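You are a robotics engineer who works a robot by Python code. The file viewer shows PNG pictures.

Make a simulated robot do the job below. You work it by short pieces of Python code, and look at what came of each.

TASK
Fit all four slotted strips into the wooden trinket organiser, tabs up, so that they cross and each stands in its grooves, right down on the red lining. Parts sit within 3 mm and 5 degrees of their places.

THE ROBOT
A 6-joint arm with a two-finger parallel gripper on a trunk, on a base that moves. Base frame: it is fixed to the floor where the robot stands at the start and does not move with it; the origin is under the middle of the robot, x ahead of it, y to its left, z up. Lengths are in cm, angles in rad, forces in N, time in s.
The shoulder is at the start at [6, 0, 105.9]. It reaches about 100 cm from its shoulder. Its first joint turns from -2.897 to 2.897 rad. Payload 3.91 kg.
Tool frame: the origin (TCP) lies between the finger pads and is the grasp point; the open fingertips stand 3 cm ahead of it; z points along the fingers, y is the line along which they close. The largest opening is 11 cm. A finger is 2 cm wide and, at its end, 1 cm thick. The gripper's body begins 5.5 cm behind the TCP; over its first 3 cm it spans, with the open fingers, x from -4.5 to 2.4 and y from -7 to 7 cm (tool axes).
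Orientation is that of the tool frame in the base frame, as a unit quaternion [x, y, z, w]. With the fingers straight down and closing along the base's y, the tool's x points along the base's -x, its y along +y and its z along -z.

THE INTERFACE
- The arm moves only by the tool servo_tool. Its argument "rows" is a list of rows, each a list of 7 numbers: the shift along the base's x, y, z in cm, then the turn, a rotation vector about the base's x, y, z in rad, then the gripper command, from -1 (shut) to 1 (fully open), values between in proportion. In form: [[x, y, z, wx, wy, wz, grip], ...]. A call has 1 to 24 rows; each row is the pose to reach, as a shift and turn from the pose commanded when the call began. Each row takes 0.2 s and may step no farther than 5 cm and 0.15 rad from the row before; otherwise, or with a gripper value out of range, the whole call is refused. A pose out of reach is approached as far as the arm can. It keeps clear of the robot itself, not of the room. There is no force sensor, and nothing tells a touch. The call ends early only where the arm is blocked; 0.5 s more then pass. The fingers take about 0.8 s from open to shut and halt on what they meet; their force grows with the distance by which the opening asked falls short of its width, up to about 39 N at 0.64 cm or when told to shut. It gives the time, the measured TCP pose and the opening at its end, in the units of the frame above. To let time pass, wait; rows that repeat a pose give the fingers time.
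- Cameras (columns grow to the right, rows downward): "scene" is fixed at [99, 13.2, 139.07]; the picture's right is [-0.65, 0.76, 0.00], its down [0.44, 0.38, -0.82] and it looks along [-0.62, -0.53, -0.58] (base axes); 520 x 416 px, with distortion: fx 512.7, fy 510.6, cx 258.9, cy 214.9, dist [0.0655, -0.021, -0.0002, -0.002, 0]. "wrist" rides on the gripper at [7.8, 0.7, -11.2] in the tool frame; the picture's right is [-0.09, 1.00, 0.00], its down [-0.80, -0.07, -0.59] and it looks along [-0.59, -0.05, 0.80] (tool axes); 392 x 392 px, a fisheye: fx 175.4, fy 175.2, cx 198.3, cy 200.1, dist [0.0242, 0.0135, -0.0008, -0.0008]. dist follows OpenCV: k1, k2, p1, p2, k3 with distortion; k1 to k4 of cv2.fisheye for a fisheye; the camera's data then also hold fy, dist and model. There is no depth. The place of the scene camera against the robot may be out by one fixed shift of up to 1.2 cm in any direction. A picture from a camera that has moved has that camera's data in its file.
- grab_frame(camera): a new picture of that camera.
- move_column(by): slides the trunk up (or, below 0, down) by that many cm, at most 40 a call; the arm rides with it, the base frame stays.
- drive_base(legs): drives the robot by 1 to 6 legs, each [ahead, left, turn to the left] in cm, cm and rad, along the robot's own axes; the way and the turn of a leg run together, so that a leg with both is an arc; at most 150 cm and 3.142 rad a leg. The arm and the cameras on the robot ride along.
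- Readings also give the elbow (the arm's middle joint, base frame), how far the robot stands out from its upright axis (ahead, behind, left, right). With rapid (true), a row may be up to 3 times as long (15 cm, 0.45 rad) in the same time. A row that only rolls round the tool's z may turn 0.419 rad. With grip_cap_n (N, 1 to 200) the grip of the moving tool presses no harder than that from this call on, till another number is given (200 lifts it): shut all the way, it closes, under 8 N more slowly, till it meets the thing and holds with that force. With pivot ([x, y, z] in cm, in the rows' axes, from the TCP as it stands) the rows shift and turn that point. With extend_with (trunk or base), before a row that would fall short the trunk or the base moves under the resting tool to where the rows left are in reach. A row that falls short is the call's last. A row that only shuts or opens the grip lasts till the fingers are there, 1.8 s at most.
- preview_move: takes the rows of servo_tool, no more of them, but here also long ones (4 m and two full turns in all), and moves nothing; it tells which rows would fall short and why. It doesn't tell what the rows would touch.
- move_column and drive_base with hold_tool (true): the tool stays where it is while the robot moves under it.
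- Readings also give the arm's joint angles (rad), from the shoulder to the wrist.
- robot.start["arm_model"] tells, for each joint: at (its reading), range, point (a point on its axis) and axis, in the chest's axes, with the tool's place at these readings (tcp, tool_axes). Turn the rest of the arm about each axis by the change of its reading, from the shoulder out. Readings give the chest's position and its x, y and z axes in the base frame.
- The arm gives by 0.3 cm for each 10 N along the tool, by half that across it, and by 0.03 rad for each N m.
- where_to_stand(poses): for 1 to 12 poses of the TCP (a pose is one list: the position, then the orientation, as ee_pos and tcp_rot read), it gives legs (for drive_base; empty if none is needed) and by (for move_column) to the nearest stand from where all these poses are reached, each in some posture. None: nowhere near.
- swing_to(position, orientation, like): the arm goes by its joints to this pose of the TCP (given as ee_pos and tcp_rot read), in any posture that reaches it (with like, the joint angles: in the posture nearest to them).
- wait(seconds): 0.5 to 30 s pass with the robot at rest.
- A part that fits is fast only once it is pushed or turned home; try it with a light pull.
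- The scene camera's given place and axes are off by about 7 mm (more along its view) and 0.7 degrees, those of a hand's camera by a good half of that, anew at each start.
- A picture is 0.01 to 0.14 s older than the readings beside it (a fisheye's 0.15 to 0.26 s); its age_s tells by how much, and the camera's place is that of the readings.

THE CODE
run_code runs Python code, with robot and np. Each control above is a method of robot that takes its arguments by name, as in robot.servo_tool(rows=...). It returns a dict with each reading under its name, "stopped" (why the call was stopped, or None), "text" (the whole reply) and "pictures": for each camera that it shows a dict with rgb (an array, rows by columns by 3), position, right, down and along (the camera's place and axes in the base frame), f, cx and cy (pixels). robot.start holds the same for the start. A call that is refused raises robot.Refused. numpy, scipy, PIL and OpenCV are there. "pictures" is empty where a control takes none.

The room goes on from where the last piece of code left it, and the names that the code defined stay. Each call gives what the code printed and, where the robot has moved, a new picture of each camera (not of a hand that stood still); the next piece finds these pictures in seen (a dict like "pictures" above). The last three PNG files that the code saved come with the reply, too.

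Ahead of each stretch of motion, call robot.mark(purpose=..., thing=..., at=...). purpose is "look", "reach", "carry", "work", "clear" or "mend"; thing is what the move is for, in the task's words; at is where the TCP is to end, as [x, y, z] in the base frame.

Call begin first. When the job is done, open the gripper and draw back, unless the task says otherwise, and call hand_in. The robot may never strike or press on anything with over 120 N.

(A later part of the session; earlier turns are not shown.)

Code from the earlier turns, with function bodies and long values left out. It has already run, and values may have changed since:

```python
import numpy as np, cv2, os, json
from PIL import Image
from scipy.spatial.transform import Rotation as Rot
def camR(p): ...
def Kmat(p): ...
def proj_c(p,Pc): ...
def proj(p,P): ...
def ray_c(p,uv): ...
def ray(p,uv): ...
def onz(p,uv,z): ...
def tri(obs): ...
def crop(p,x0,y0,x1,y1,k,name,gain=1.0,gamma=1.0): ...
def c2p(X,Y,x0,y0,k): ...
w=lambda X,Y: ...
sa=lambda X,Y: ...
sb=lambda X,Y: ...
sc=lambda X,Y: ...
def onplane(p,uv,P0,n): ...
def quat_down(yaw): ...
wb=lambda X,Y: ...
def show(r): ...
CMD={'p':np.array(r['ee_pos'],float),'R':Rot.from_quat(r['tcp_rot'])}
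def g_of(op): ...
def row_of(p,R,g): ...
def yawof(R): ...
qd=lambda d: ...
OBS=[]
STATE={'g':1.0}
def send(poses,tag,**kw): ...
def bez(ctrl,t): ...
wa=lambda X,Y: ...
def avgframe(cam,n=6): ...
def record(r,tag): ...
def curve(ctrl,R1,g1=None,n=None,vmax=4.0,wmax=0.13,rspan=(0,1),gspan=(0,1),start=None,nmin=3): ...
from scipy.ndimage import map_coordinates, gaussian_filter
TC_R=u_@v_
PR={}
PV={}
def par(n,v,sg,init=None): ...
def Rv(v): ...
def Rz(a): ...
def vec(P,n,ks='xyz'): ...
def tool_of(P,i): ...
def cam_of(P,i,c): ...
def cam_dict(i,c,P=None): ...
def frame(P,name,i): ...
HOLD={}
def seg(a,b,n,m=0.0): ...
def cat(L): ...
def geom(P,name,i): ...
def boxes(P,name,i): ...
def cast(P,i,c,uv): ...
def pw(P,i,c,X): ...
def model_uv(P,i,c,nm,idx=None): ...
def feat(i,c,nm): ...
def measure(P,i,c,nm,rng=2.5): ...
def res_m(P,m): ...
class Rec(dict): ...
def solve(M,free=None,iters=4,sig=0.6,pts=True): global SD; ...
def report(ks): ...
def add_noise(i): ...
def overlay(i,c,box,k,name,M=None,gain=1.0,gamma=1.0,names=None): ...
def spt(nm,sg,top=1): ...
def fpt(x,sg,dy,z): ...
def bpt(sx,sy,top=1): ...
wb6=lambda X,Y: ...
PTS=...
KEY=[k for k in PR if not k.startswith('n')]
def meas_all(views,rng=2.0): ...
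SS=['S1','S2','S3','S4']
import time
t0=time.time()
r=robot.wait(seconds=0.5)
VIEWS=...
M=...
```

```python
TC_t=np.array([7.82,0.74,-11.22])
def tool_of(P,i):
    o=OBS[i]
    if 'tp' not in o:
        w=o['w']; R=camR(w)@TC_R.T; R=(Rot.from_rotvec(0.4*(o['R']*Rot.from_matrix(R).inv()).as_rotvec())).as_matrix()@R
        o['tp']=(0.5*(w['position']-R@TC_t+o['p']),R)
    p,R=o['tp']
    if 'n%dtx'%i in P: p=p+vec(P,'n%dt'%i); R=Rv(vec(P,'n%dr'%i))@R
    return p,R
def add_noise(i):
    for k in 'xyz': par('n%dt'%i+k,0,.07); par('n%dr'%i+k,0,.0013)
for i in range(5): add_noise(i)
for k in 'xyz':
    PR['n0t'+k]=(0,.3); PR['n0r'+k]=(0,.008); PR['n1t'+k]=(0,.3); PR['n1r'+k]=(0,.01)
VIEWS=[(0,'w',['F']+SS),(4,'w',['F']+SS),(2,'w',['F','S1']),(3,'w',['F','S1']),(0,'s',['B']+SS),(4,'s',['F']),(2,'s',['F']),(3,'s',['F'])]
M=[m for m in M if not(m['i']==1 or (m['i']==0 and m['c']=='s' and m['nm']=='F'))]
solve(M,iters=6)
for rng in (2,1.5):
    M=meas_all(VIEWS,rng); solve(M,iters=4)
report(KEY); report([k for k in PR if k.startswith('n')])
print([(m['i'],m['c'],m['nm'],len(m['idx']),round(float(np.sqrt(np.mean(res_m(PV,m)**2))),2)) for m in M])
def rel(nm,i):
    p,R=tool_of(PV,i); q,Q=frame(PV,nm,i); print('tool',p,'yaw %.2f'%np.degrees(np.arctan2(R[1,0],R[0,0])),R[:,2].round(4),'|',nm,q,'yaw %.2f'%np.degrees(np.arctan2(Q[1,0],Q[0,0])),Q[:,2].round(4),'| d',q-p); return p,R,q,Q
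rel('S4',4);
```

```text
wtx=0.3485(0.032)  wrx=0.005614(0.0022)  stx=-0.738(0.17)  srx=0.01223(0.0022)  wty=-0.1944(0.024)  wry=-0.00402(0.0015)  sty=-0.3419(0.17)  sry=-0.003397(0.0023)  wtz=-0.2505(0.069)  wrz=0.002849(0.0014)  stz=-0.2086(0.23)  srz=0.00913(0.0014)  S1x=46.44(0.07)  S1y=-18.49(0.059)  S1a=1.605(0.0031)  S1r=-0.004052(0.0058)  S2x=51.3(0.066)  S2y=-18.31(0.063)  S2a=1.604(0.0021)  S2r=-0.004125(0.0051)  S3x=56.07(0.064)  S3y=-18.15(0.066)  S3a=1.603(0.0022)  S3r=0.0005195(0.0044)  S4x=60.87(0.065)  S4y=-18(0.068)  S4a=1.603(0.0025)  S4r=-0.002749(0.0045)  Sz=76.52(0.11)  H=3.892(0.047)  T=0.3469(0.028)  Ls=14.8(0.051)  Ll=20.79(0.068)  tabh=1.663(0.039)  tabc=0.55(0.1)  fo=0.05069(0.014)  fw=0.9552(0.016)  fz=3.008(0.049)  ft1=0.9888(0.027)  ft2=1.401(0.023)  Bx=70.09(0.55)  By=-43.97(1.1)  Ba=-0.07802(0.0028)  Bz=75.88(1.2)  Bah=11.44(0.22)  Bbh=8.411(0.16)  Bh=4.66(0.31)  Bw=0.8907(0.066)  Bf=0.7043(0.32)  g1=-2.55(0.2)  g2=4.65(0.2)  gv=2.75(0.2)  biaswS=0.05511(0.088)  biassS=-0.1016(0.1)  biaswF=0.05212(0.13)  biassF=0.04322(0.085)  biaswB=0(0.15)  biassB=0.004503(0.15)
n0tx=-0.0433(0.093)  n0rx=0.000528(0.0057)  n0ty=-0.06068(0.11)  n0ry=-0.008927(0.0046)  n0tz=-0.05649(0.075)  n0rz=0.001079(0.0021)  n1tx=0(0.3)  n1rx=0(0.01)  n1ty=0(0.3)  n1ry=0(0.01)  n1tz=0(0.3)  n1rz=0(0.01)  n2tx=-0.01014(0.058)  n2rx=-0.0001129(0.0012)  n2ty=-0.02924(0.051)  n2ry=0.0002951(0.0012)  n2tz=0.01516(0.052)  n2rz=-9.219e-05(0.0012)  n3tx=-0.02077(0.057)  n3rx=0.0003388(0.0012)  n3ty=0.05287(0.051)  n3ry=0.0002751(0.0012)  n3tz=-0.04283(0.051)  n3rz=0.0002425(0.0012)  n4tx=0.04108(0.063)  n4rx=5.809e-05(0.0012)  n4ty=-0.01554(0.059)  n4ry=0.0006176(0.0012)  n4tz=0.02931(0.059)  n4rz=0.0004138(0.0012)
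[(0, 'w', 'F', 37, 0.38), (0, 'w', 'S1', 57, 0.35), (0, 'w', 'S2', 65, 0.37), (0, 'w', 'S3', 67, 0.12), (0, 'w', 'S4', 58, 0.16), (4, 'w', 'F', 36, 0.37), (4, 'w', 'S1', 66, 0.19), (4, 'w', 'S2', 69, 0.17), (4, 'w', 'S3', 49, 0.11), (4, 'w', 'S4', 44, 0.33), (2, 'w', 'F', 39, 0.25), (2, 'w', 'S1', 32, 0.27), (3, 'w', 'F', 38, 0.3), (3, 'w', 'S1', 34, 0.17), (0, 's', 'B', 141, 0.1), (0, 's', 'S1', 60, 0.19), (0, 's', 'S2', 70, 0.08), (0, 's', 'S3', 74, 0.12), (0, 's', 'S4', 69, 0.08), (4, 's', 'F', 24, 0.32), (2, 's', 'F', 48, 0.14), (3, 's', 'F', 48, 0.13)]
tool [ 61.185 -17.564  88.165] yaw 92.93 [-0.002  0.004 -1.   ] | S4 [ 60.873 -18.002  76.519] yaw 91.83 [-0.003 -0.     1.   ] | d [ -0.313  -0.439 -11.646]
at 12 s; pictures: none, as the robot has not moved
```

```python
def go(ctrl,R1,g1,tag,settle=True,**kw):
    ckw={k:kw.pop(k) for k in list(kw) if k in('n','vmax','wmax','rspan','gspan','nmin')}
    poses=curve(ctrl,R1,g1,**ckw)
    r=send(poses,None,**kw)
    if r['stopped'] is None and settle: r=robot.wait(seconds=0.5)
    o=record(r,tag); o['where']=dict(WHERE); i=len(OBS)-1; add_noise(i); return i
WHERE={}
tgt=CMD['p']+np.array([-0.31,-0.44,82.3-88.165])
robot.mark(purpose='reach',thing='short strip with both slots on top',at=[60.9,-18.0,82.3])
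i=go([[tgt[0],tgt[1],86],tgt],qd(91.95),g_of(2.2),'at S4',n=7)
VIEWS+=[(i,'w',['F']+SS),(i,'s',['F'])]
for rng in (3,1.5):
    M=[m for m in M if m['i']!=i]+meas_all(VIEWS[-2:],rng); solve(M,iters=4)
report(KEY); report([k for k in PR if k.startswith('n%d'%i)])
print([(m['i'],m['c'],m['nm'],len(m['idx']),round(float(np.sqrt(np.mean(res_m(PV,m)**2))),2)) for m in M])
rel('S4',i)
overlay(i,'w',(50,20,270,240),6,'a.png',M); overlay(i,'s',(225,290,375,416),9,'b.png',M);
```

```text
5 at S4 t 13.9 p [ 61.11 -17.8   82.32] yaw 92.11 zaxis [-0.002  0.004 -1.   ] op 2.28 | err [0.02  0.24  0.185] [0.004 0.002 0.003] stopped None q [0.12, 1.004, 0.0, 1.417, 0.003, 0.723, 1.414] chest [2.65, -5.05, 105.99]
wtx=0.3527(0.029)  wrx=0.006102(0.0019)  stx=-0.6625(0.14)  srx=0.01163(0.0021)  wty=-0.2064(0.021)  wry=-0.003372(0.0013)  sty=-0.2538(0.16)  sry=-0.003453(0.0022)  wtz=-0.2855(0.065)  wrz=0.002473(0.0013)  stz=-0.143(0.22)  srz=0.008195(0.0013)  S1x=46.46(0.057)  S1y=-18.42(0.048)  S1a=1.607(0.0028)  S1r=-0.005445(0.0055)  S2x=51.31(0.051)  S2y=-18.25(0.051)  S2a=1.606(0.0019)  S2r=-0.002315(0.0047)  S3x=56.1(0.048)  S3y=-18.08(0.052)  S3a=1.605(0.0019)  S3r=-1.512e-05(0.0039)  S4x=60.9(0.049)  S4y=-17.93(0.053)  S4a=1.604(0.0023)  S4r=-0.0009063(0.004)  Sz=76.42(0.089)  H=3.957(0.038)  T=0.3339(0.025)  Ls=14.84(0.046)  Ll=20.84(0.06)  tabh=1.669(0.03)  tabc=0.55(0.1)  fo=0.05408(0.014)  fw=0.954(0.015)  fz=3.009(0.049)  ft1=0.9966(0.025)  ft2=1.404(0.022)  Bx=70.17(0.54)  By=-43.9(1.1)  Ba=-0.07726(0.0027)  Bz=75.83(1.2)  Bah=11.45(0.22)  Bbh=8.414(0.16)  Bh=4.66(0.31)  Bw=0.8954(0.066)  Bf=0.7018(0.32)  g1=-2.55(0.2)  g2=4.65(0.2)  gv=2.75(0.2)  biaswS=0.06455(0.082)  biassS=-0.04293(0.088)  biaswF=0.04606(0.13)  biassF=0.03925(0.084)  biaswB=0(0.15)  biassB=0.004587(0.15)
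n5tx=-0.03079(0.047)  n5rx=-0.0005262(0.0012)  n5ty=-0.08863(0.046)  n5ry=0.000237(0.0012)  n5tz=0.06697(0.05)  n5rz=-0.0001116(0.0011)
[(0, 'w', 'F', 37, 0.39), (0, 'w', 'S1', 57, 0.37), (0, 'w', 'S2', 65, 0.4), (0, 'w', 'S3', 67, 0.12), (0, 'w', 'S4', 58, 0.18), (4, 'w', 'F', 36, 0.37), (4, 'w', 'S1', 66, 0.16), (4, 'w', 'S2', 69, 0.17), (4, 'w', 'S3', 49, 0.12), (4, 'w', 'S4', 44, 0.38), (2, 'w', 'F', 39, 0.26), (2, 'w', 'S1', 32, 0.27), (3, 'w', 'F', 38, 0.3), (3, 'w', 'S1', 34, 0.18), (0, 's', 'B', 141, 0.1), (0, 's', 'S1', 60, 0.18), (0, 's', 'S2', 70, 0.08), (0, 's', 'S3', 74, 0.13), (0, 's', 'S4', 69, 0.09), (4, 's', 'F', 24, 0.32), (2, 's', 'F', 48, 0.15), (3, 's', 'F', 48, 0.14), (5, 'w', 'F', 29, 0.24), (5, 'w', 'S1', 42, 0.15), (5, 'w', 'S2', 48, 0.09), (5, 'w', 'S3', 50, 0.17), (5, 'w', 'S4', 32, 0.26), (5, 's', 'F', 12, 0.22)]
tool [ 61.036 -17.843  82.321] yaw 92.00 [-0.001  0.002 -1.   ] | S4 [ 60.895 -17.933  76.421] yaw 91.88 [-0.001 -0.     1.   ] | d [-0.141 -0.09  -5.9  ]
at 14 s; pictures: scene, wrist, a.png, b.png
```

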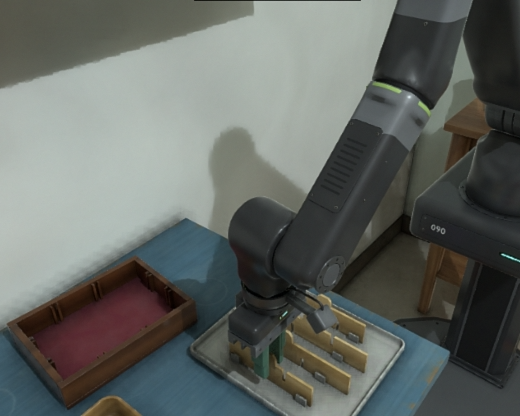

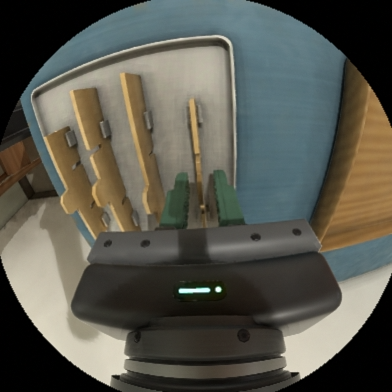

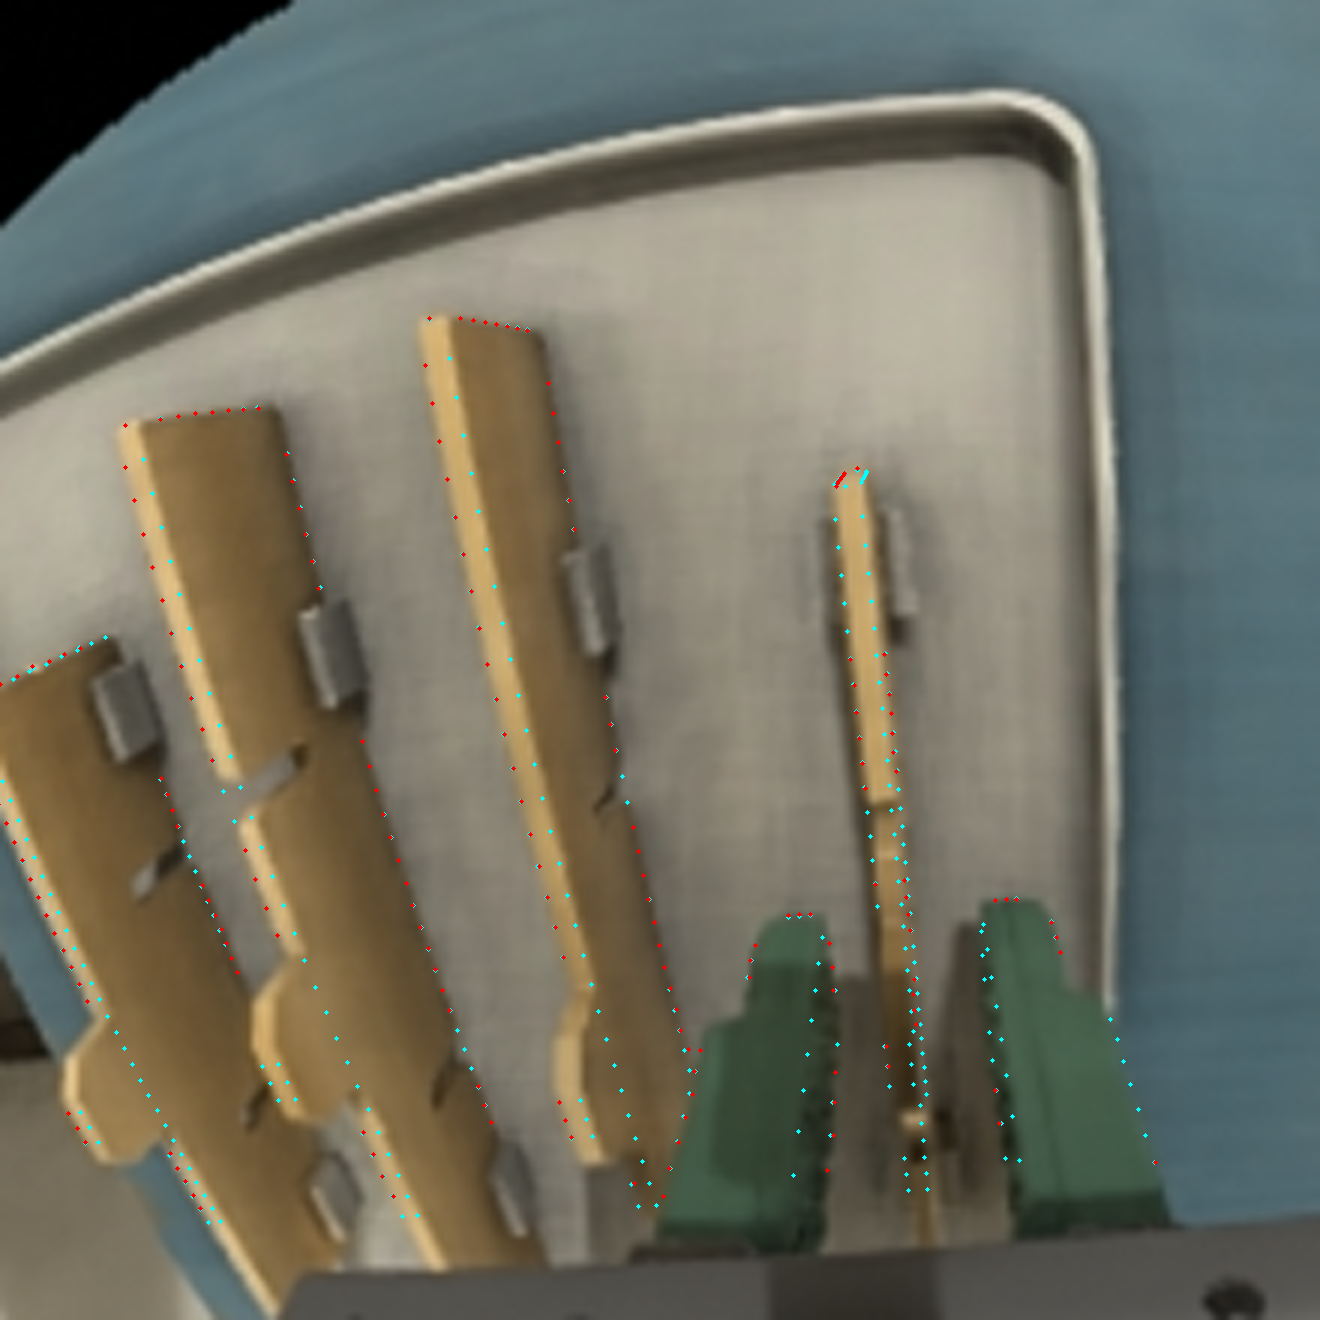

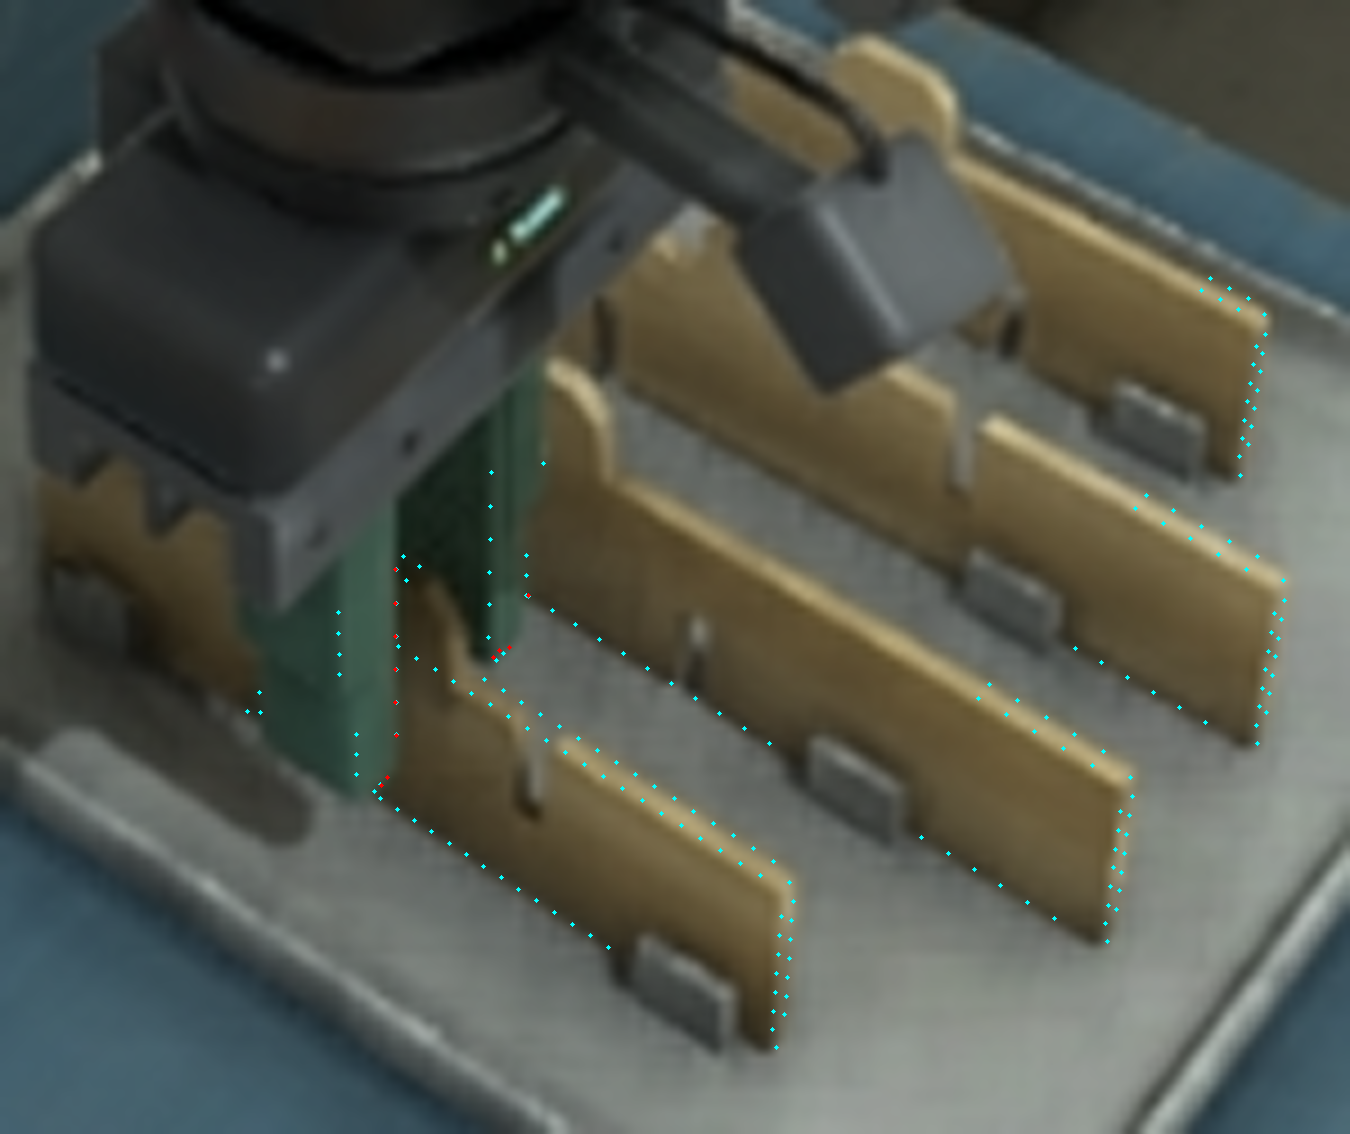

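```python
tgt=CMD['p']+np.array([-0.15,-0.09,0]); R1=qd(91.85)
r=send([(tgt,R1,g_of(1.4)),(tgt,R1,-1.0)],None)
r=robot.wait(seconds=0.5)
o=record(r,'grip S4'); i=len(OBS)-1; add_noise(i)
def hold(nm,tag,i0,flip=False):
    # strip frame in the tool frame
    HOLD[nm]=np.diag([1.,-1,-1]) if not flip else np.diag([-1.,1,-1])
    p,R=tool_of(PV,i0); q,Q=frame(PV,nm,i0); t=R.T@(q-p); k=nm+tag
    par(k+'tx',t[0],.15); par(k+'ty',0,.04); par(k+'tz',t[2],.15)
    par(k+'rx',0,.004); par(k+'ry',Rot.from_matrix(R.T@Q@HOLD[nm].T).as_rotvec()[1],.01); par(k+'rz',0,.004)
    WHERE[nm]=tag
hold('S4','h',5); o['where']=dict(WHERE)
def refit(i,wn,sn,rngs=(3,1.5),free=None):
    global M
    for rng in rngs:
        M=[m for m in M if m['i']!=i]+meas_all([(i,'w',wn),(i,'s',sn)],rng); solve(M,free=free,iters=3)
    print([(m['i'],m['c'],m['nm'],len(m['idx']),round(float(np.sqrt(np.mean(res_m(PV,m)**2))),2)) for m in M if m['i']==i])
    report([k for k in PR if k.startswith('n%d'%i)])
refit(i,['F']+SS,['F','S4'])
report([k for k in PR if k.startswith('S4') or k.startswith('w')])
rel('S4',i)
overlay(i,'w',(50,20,270,240),6,'a.png',M); overlay(i,'s',(225,290,375,416),9,'b.png',M);
```

```text
6 grip S4 t 15.3 p [ 60.92 -18.01  82.36] yaw 92.11 zaxis [-0.002  0.004 -1.   ] op 0.3 | err [-0.02   0.12   0.225] [0.004 0.002 0.004] stopped None q [0.122, 1.002, 0.0, 1.419, 0.003, 0.723, 1.41] chest [2.65, -5.05, 105.99]
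[(6, 'w', 'F', 26, 0.47), (6, 'w', 'S1', 42, 0.13), (6, 'w', 'S2', 49, 0.09), (6, 'w', 'S3', 53, 0.11), (6, 'w', 'S4', 37, 0.13), (6, 's', 'F', 9, 0.6), (6, 's', 'S4', 45, 0.14)]
n6tx=0.00125(0.04)  n6rx=-0.0001979(0.0012)  n6ty=-0.02079(0.039)  n6ry=7.787e-05(0.0012)  n6tz=0.02045(0.045)  n6rz=-0.000163(0.0011)
wtx=0.3602(0.027)  wrx=0.005924(0.0017)  wty=-0.206(0.019)  wry=-0.003397(0.0012)  wtz=-0.2953(0.061)  wrz=0.002439(0.0012)  S4x=60.9(0.041)  S4y=-17.92(0.046)  S4a=1.604(0.0023)  S4r=-0.0006712(0.0038)  S4htx=-0.01642(0.035)  S4hty=-0.02006(0.018)  S4htz=5.915(0.07)  S4hrx=-0.001684(0.0033)  S4hry=-0.001685(0.0069)  S4hrz=-0.001464(0.003)
tool [ 60.902 -17.933  82.313] yaw 91.99 [-0.003  0.003 -1.   ] | S4 [ 60.865 -17.932  76.398] yaw 92.07 [ 0.001 -0.001  1.   ] | d [-0.037  0.001 -5.915]
at 15 s; pictures: scene, wrist, a.png, b.png
```

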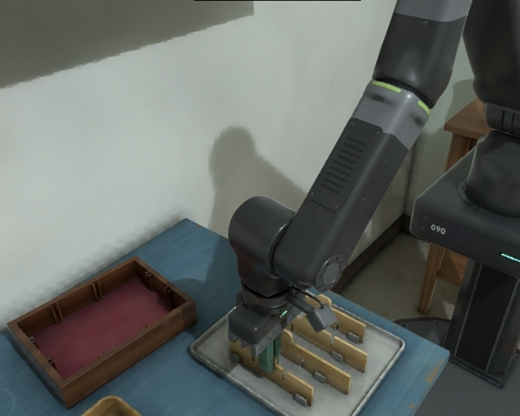

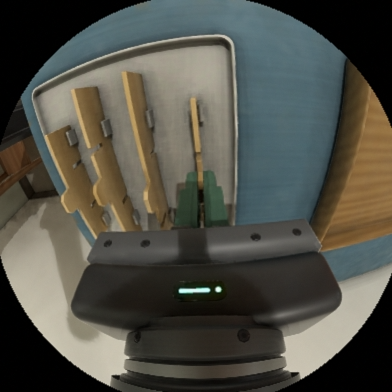

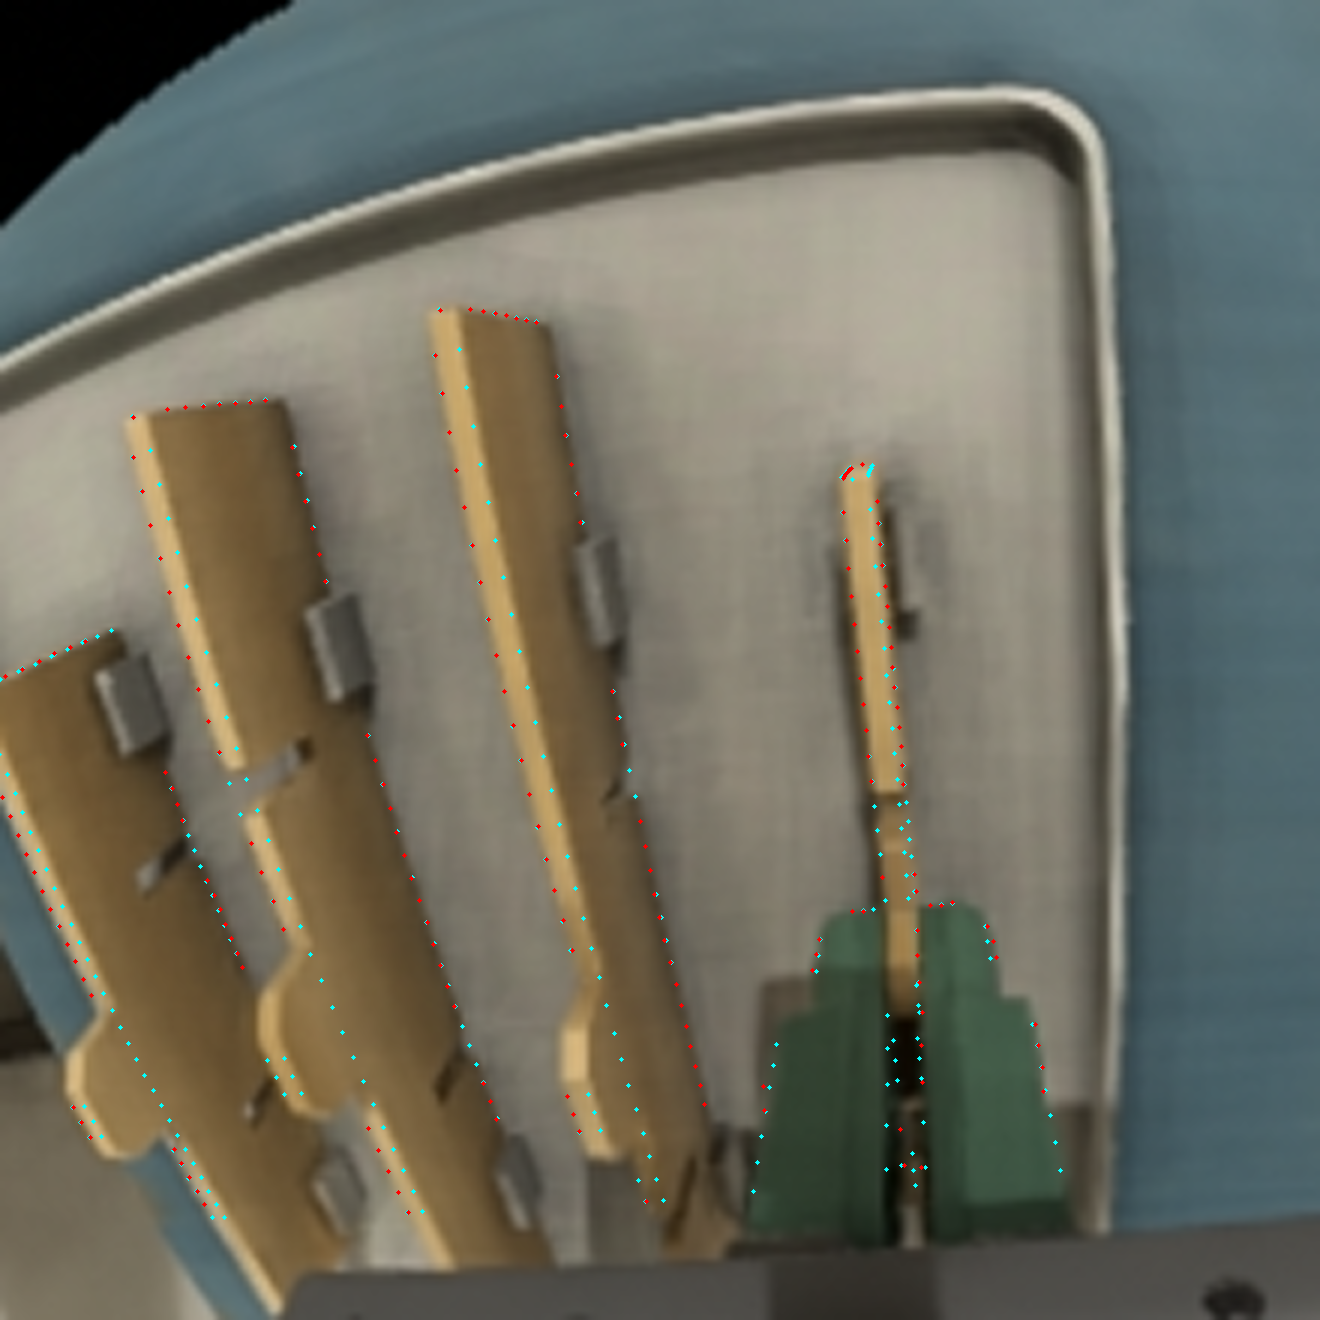

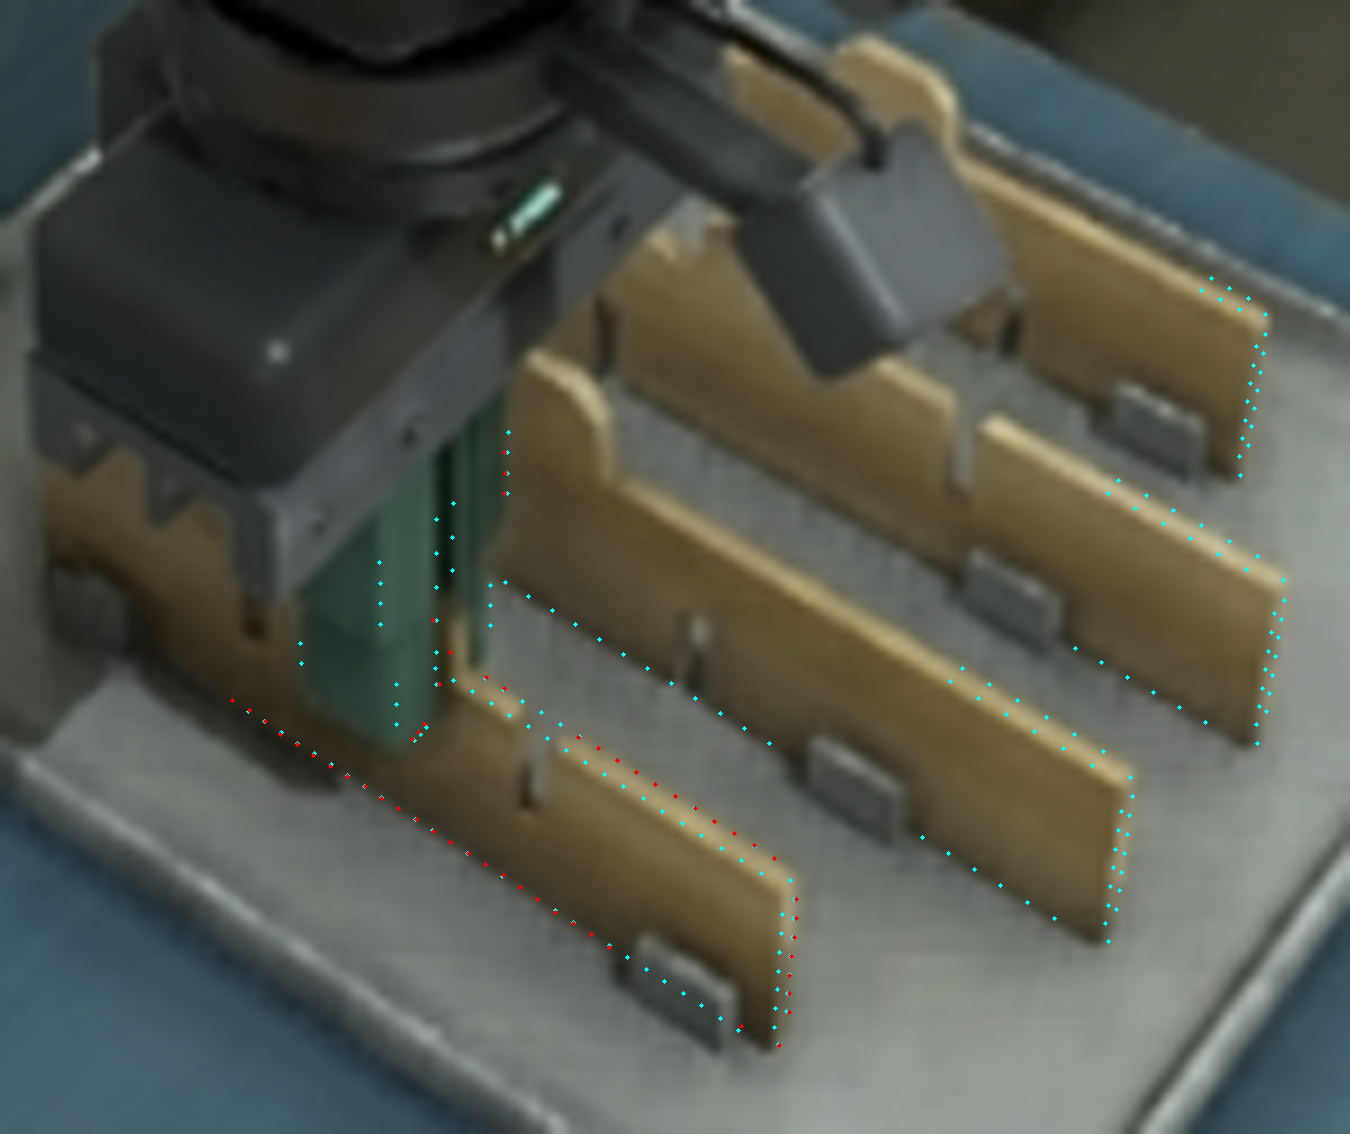

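```python
def path(pts,R1,g1=None,n=None,vmax=4.0,wmax=0.13,rspan=(0,1),gspan=(0,1),nmin=3):
    # pts: dense polyline from the commanded place; smooth start and stop
    p0,R0,g0=CMD['p'],CMD['R'],STATE['g']; g1=g0 if g1 is None else g1
    Pp=np.vstack([p0,pts]); L=np.r_[0,np.cumsum(np.linalg.norm(np.diff(Pp,axis=0),axis=1)+1e-9)]; rv=(R1*R0.inv()).as_rotvec()
    for m in ([n] if n else range(nmin,25)):
        out=[]
        for i in range(1,m+1):
            x=i/m; e=x*x*(3-2*x)
            a=np.clip((e-rspan[0])/(rspan[1]-rspan[0]),0,1); b=np.clip((e-gspan[0])/(gspan[1]-gspan[0]),0,1)
            out.append((np.array([np.interp(e*L[-1],L,Pp[:,k]) for k in range(3)]),Rot.from_rotvec(rv*a)*R0,g0+(g1-g0)*b))
        seq=[(p0,R0,g0)]+out
        dp=max(np.linalg.norm(b[0]-a[0]) for a,b in zip(seq,seq[1:])); dr=max((b[1]*a[1].inv()).magnitude() for a,b in zip(seq,seq[1:]))
        if dp<=vmax and dr<=wmax: break
    return out
def bz(ctrl): return np.array([bez(ctrl,t) for t in np.linspace(0,1,100)])
def run(poses,tag,settle=True,**kw):
    r=send(poses,None,**kw)
    if r['stopped'] is None and settle: r=robot.wait(seconds=0.5)
    o=record(r,tag); o['where']=dict(WHERE); o['box']=BOX[0]; i=len(OBS)-1; add_noise(i); return i
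BOX=['B']
p0=CMD['p']; up=np.array([0,0,1.]); end=np.array([67.8,-43.5,89.5])
pts=bz([p0+3*up,p0+9*up,[65,-33,91.5],end])
poses=path(pts,qd(85.6),rspan=(.12,1),n=15)
print(np.array([p[0] for p in poses]))
print(robot.preview_move(rows=[row_of(*x) for x in poses])['text'])
robot.mark(purpose='carry',thing='short strip with both slots on top',at=[67.8,-43.5,82.7])
i=run(poses,'over box')
overlay(i,'w',(70,50,330,240),6,'a.png',None,gain=1.4); overlay(i,'s',(0,200,220,416),6,'b.png',None,gain=1.5);
```

```text
[[ 60.94  -18.13   82.538]
 [ 60.94  -18.13   83.671]
 [ 60.943 -18.143  85.422]
 [ 61.188 -19.039  87.432]
 [ 61.763 -21.151  88.896]
 [ 62.495 -23.839  89.793]
 [ 63.296 -26.788  90.307]
 [ 64.119 -29.825  90.547]
 [ 64.929 -32.817  90.585]
 [ 65.692 -35.645  90.474]
 [ 66.379 -38.197  90.266]
 [ 66.961 -40.363  90.009]
 [ 67.409 -42.037  89.758]
 [ 67.698 -43.117  89.571]
 [ 67.8   -43.5    89.5  ]]
every row is in reach
7 over box t 19.3 p [ 67.72 -43.41  89.56] yaw 85.38 zaxis [-0.004  0.002 -1.   ] op 0.3 | err [-0.08  0.09  0.06] [ 0.002  0.004 -0.004] stopped None q [0.483, 1.18, 0.0, 0.73, 0.0, 1.232, 1.168] chest [2.66, -5.25, 105.81]
at 19 s; pictures: scene, wrist, a.png, b.png
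```

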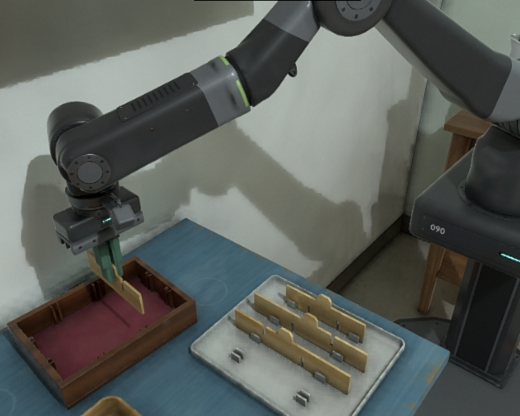

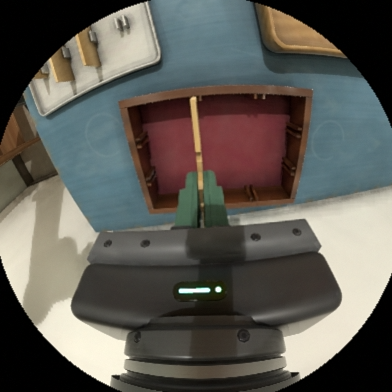

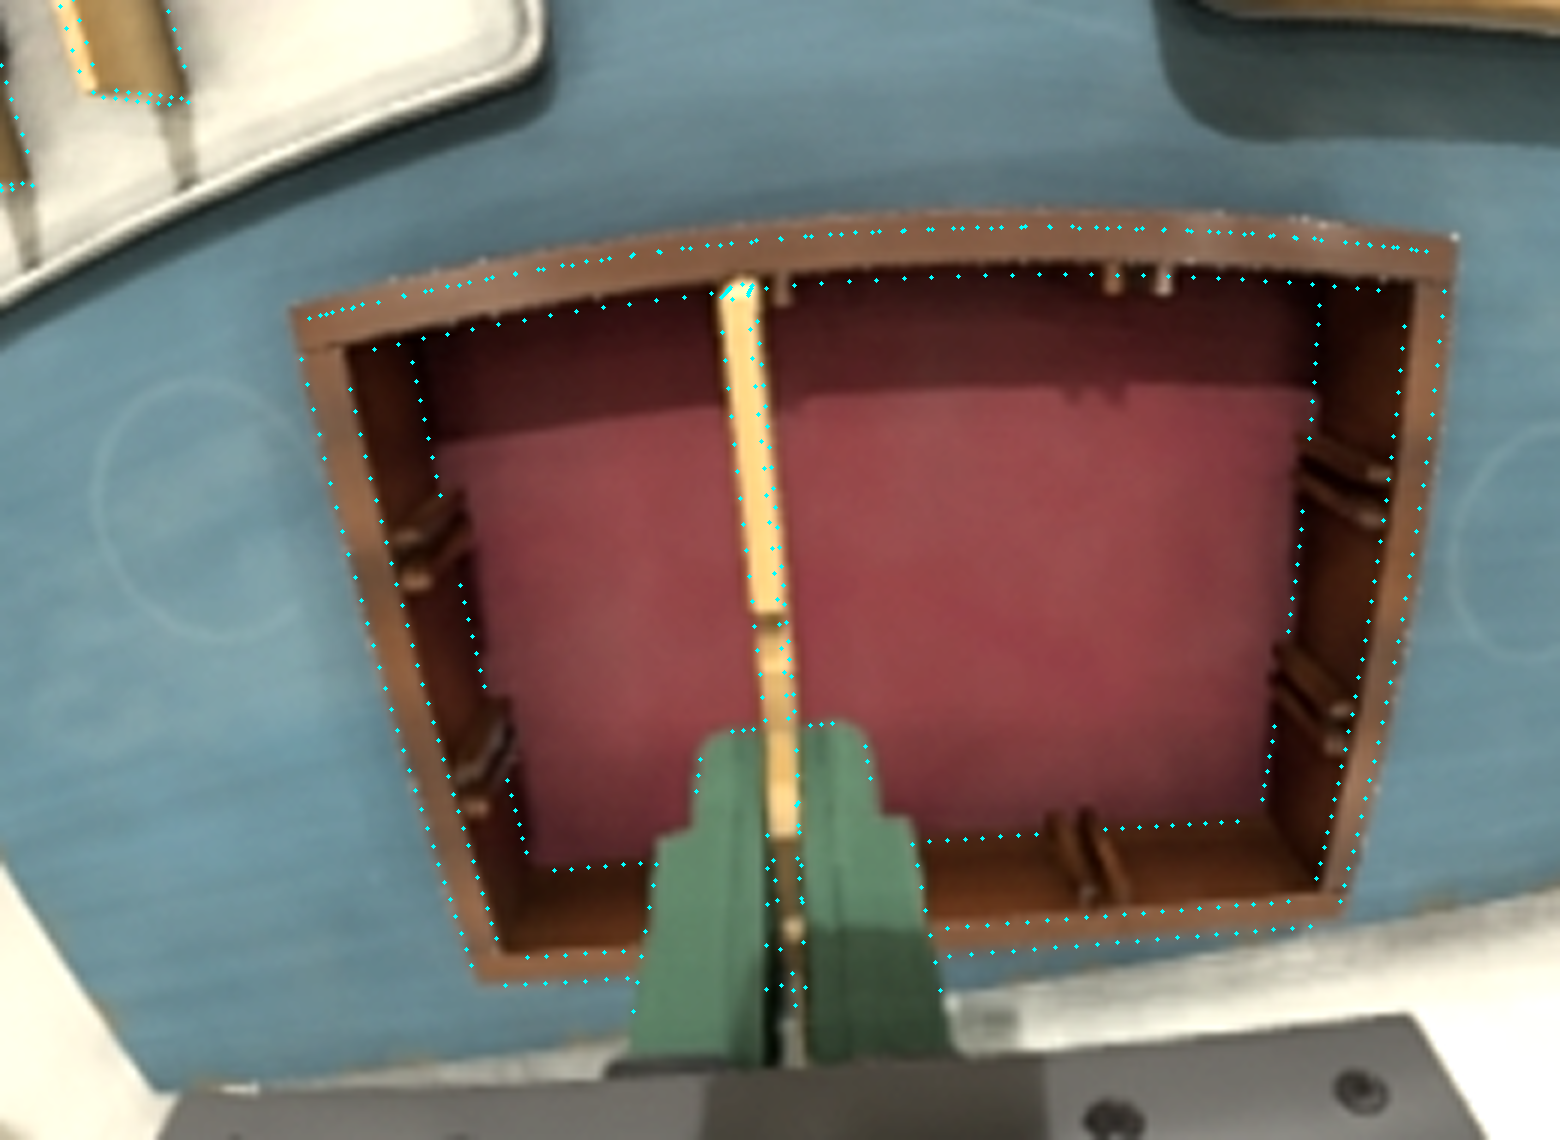

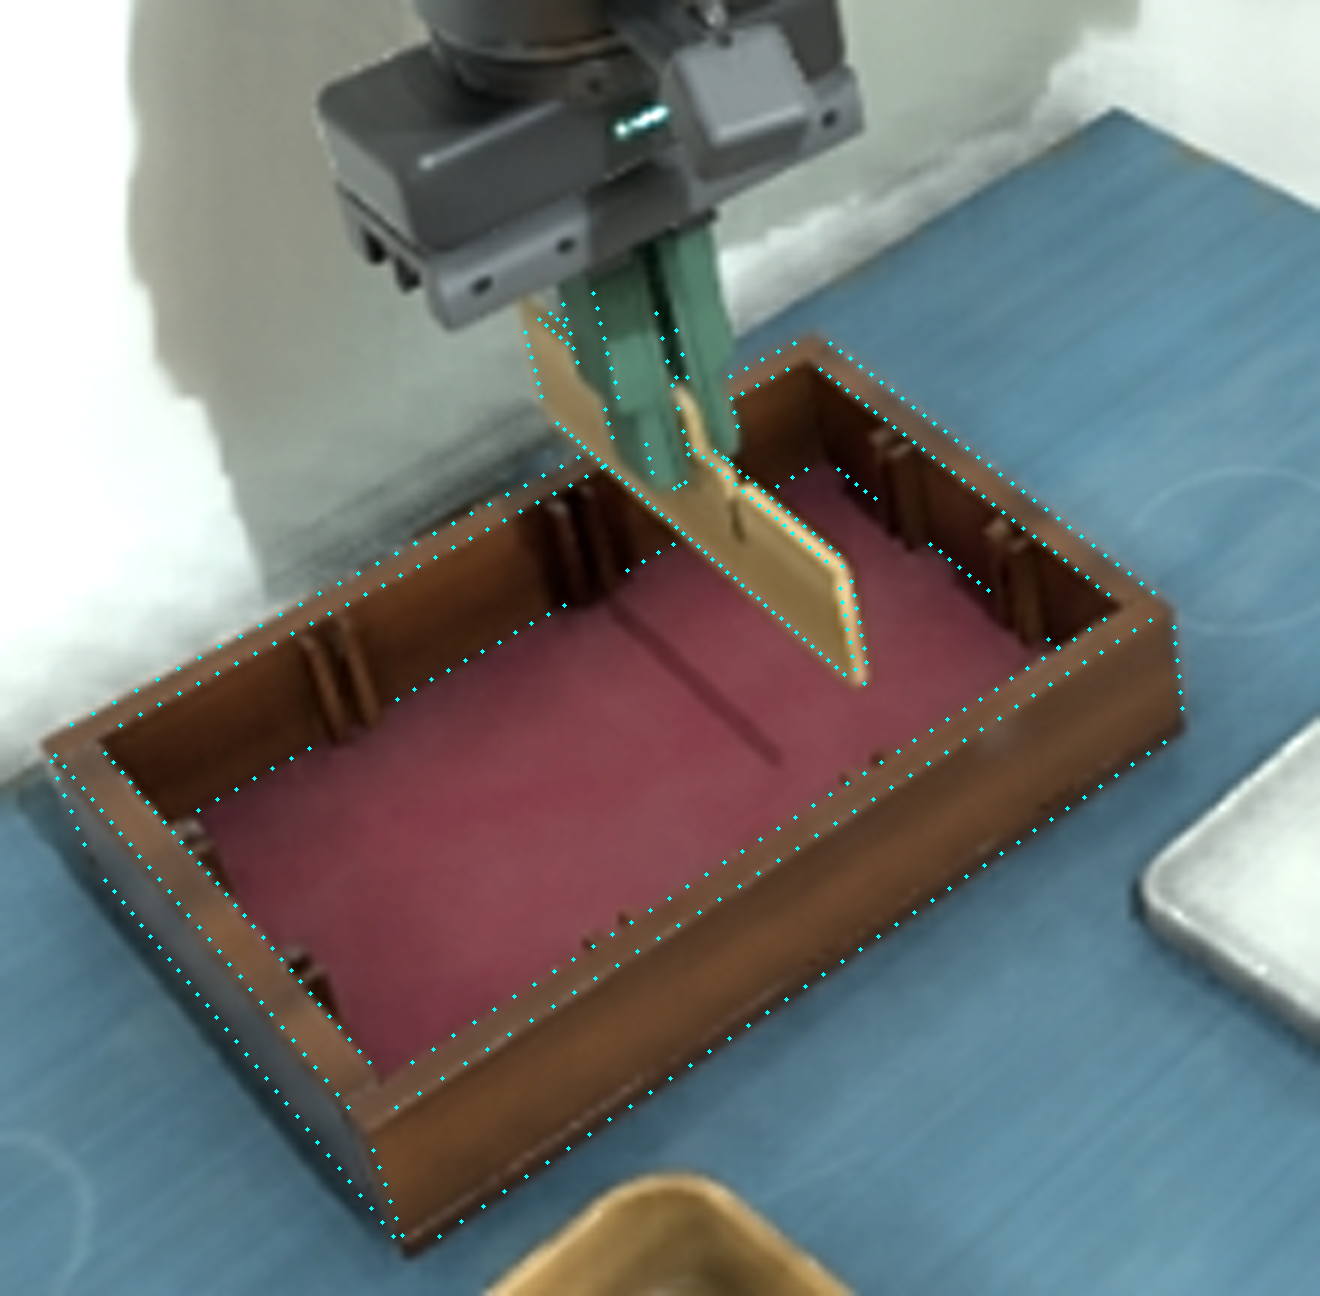

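```python
def edge_at(im,uv,n,t,rng,mode):
    ss=np.arange(-rng-1,rng+1.01,.1); pts=uv+ss[:,None]*n; pr=0
    for o_ in (-.7,0,.7):
        pp=pts+o_*t; pr=pr+np.stack([map_coordinates(im[...,ch],[pp[:,1],pp[:,0]],order=1) for ch in range(3)],1)/3
    f={'rb':pr[:,0]-pr[:,2],'g':pr[:,1],'gb':pr[:,1]-pr[:,2]}[mode]
    g=-np.gradient(gaussian_filter(f,4,mode='nearest'),.1); g2=g.copy(); g2[abs(ss)>rng]=-1e9; k=np.argmax(g2)
    if abs(ss[k])>=rng-.05 or g[k]<4: return None
    a=b=k
    while a>0 and g[a-1]>.6*g[k]: a-=1
    while b<len(g)-1 and g[b+1]>.6*g[k]: b+=1
    ww=g[a:b+1]-.6*g[k]; return uv+n*(ww@ss[a:b+1])/ww.sum()
_measure0=measure
def measure(P,i,c,nm,rng=2.5):
    m=_measure0(P,i,c,nm,rng)
    if nm!='B': return m
    keep=[] if m is None else [(q,u,n) for q,u,n in zip(m['idx'],m['uv'],m['n']) if not(140<=q<280) and not (420<=q<560)]
    X,T=model_uv(P,i,c,'B'); p,R=frame(P,'B',i); im=feat(i,c,nm); Hh,Ww=im.shape[:2]
    idx=np.arange(140,280); X=X[idx]; T=T[idx]; uv=pw(P,i,c,X); t=pw(P,i,c,X+.01*T)-uv; t/=np.linalg.norm(t,axis=1)[:,None]; n=np.c_[-t[:,1],t[:,0]]
    ctr=p+[0,0,P['Bh']]; inn=pw(P,i,c,X+.01*((ctr-X)-T*((ctr-X)*T).sum(1)[:,None]))-uv; n*=np.sign((n*inn).sum(1))[:,None]
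    ok=(uv[:,0]>5)&(uv[:,0]<Ww-6)&(uv[:,1]>5)&(uv[:,1]<Hh-6)
    if c=='w': ok&=np.hypot(uv[:,0]-198,uv[:,1]-200)<188
    uv=np.where(ok[:,None],uv,100.)
    for dd in (-2,-.8,.8,2.5):
        for tt in (-1.5,1.5):
            _,l,k=cast(P,i,c,uv+dd*n+tt*t); ok&=(l==1)&(k>0)
    for q in np.where(ok)[0]:
        e=edge_at(im,uv[q],n[q],t[q],rng,'g')
        if e is not None: keep.append((idx[q],e,n[q]))
    if not keep: return None
    return dict(i=i,c=c,nm=nm,idx=np.array([x[0] for x in keep]),uv=np.array([x[1] for x in keep]),n=np.array([x[2] for x in keep]))
M=[m for m in M if m['nm']!='B']+meas_all([(0,'s',['B'])],2)
refit(7,['F','B','S4','S2','S3'],['F','B','S4'],rngs=(4,2.5,1.5))
report(KEY); report([k for k in PR if k.startswith('S4h')])
rel('S4',7); rel('B',7)
overlay(7,'w',(105,75,325,225),7,'a.png',M,gain=1.4); 
a=crop(OBS[7]['w'],180,85,280,115,15,'b.png',gain=1.8); b=crop(OBS[7]['w'],225,178,325,208,15,'b.png',gain=2.5); Image.fromarray(np.vstack([a,b])).save('b.png')
a=crop(OBS[7]['w'],120,120,170,200,15,'c.png',gain=2.5); b=crop(OBS[7]['w'],270,110,320,190,15,'c.png',gain=2.5); Image.fromarray(np.hstack([a,b])).save('c.png')
```

```text
[(7, 'w', 'F', 34, 0.44), (7, 'w', 'B', 219, 0.16), (7, 'w', 'S4', 29, 0.2), (7, 'w', 'S2', 11, 0.31), (7, 'w', 'S3', 16, 0.28), (7, 's', 'F', 18, 0.54), (7, 's', 'B', 137, 0.17), (7, 's', 'S4', 49, 0.22)]
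n7tx=0.01465(0.042)  n7rx=-0.0008589(0.0012)  n7ty=-0.02007(0.05)  n7ry=-0.001472(0.0011)  n7tz=-0.03928(0.047)  n7rz=-0.0006118(0.001)
wtx=0.3808(0.024)  wrx=0.0044(0.0015)  stx=-0.713(0.11)  srx=0.01157(0.0015)  wty=-0.224(0.017)  wry=-0.002035(0.0011)  sty=-0.1883(0.12)  sry=-0.004379(0.0016)  wtz=-0.2854(0.058)  wrz=0.003524(0.0011)  stz=-0.1344(0.15)  srz=0.0082(0.00091)  S1x=46.51(0.046)  S1y=-18.38(0.038)  S1a=1.606(0.0025)  S1r=-0.00799(0.0053)  S2x=51.33(0.041)  S2y=-18.22(0.038)  S2a=1.606(0.0017)  S2r=-0.001877(0.0044)  S3x=56.11(0.037)  S3y=-18.05(0.038)  S3a=1.604(0.0015)  S3r=0.001893(0.0034)  S4x=60.91(0.038)  S4y=-17.9(0.041)  S4a=1.604(0.0022)  S4r=0.0006566(0.0037)  Sz=76.48(0.071)  H=3.924(0.031)  T=0.3569(0.021)  Ls=14.82(0.04)  Ll=20.8(0.046)  tabh=1.669(0.025)  tabc=0.55(0.1)  fo=0.05332(0.012)  fw=0.9469(0.015)  fz=3.011(0.047)  ft1=1.019(0.023)  ft2=1.419(0.02)  Bx=70.35(0.046)  By=-43.58(0.061)  Ba=-0.07651(0.0014)  Bz=76.11(0.49)  Bah=11.43(0.027)  Bbh=8.402(0.023)  Bh=4.682(0.49)  Bw=0.9667(0.028)  Bf=0.7(0.4)  g1=-2.55(0.2)  g2=4.65(0.2)  gv=2.75(0.2)  biaswS=0.09052(0.076)  biassS=-0.07573(0.078)  biaswF=0.03337(0.12)  biassF=0.04539(0.083)  biaswB=-0.005579(0.099)  biassB=0.03545(0.075)
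S4htx=0.006811(0.031)  S4hty=-0.009239(0.015)  S4htz=5.886(0.065)  S4hrx=-0.004012(0.003)  S4hry=0.0009252(0.0059)  S4hrz=-0.0006254(0.0023)
tool [ 67.679 -43.357  89.485] yaw 85.37 [-0.003  0.    -1.   ] | S4 [ 67.654 -43.349  83.599] yaw 85.41 [-0.001 -0.001  1.   ] | d [-0.025  0.008 -5.886]
tool [ 67.679 -43.357  89.485] yaw 85.37 [-0.003  0.    -1.   ] | B [ 70.348 -43.581  76.108] yaw -4.38 [0. 0. 1.] | d [  2.67   -0.224 -13.377]
at 19 s; pictures: a.png, b.png, c.png
```

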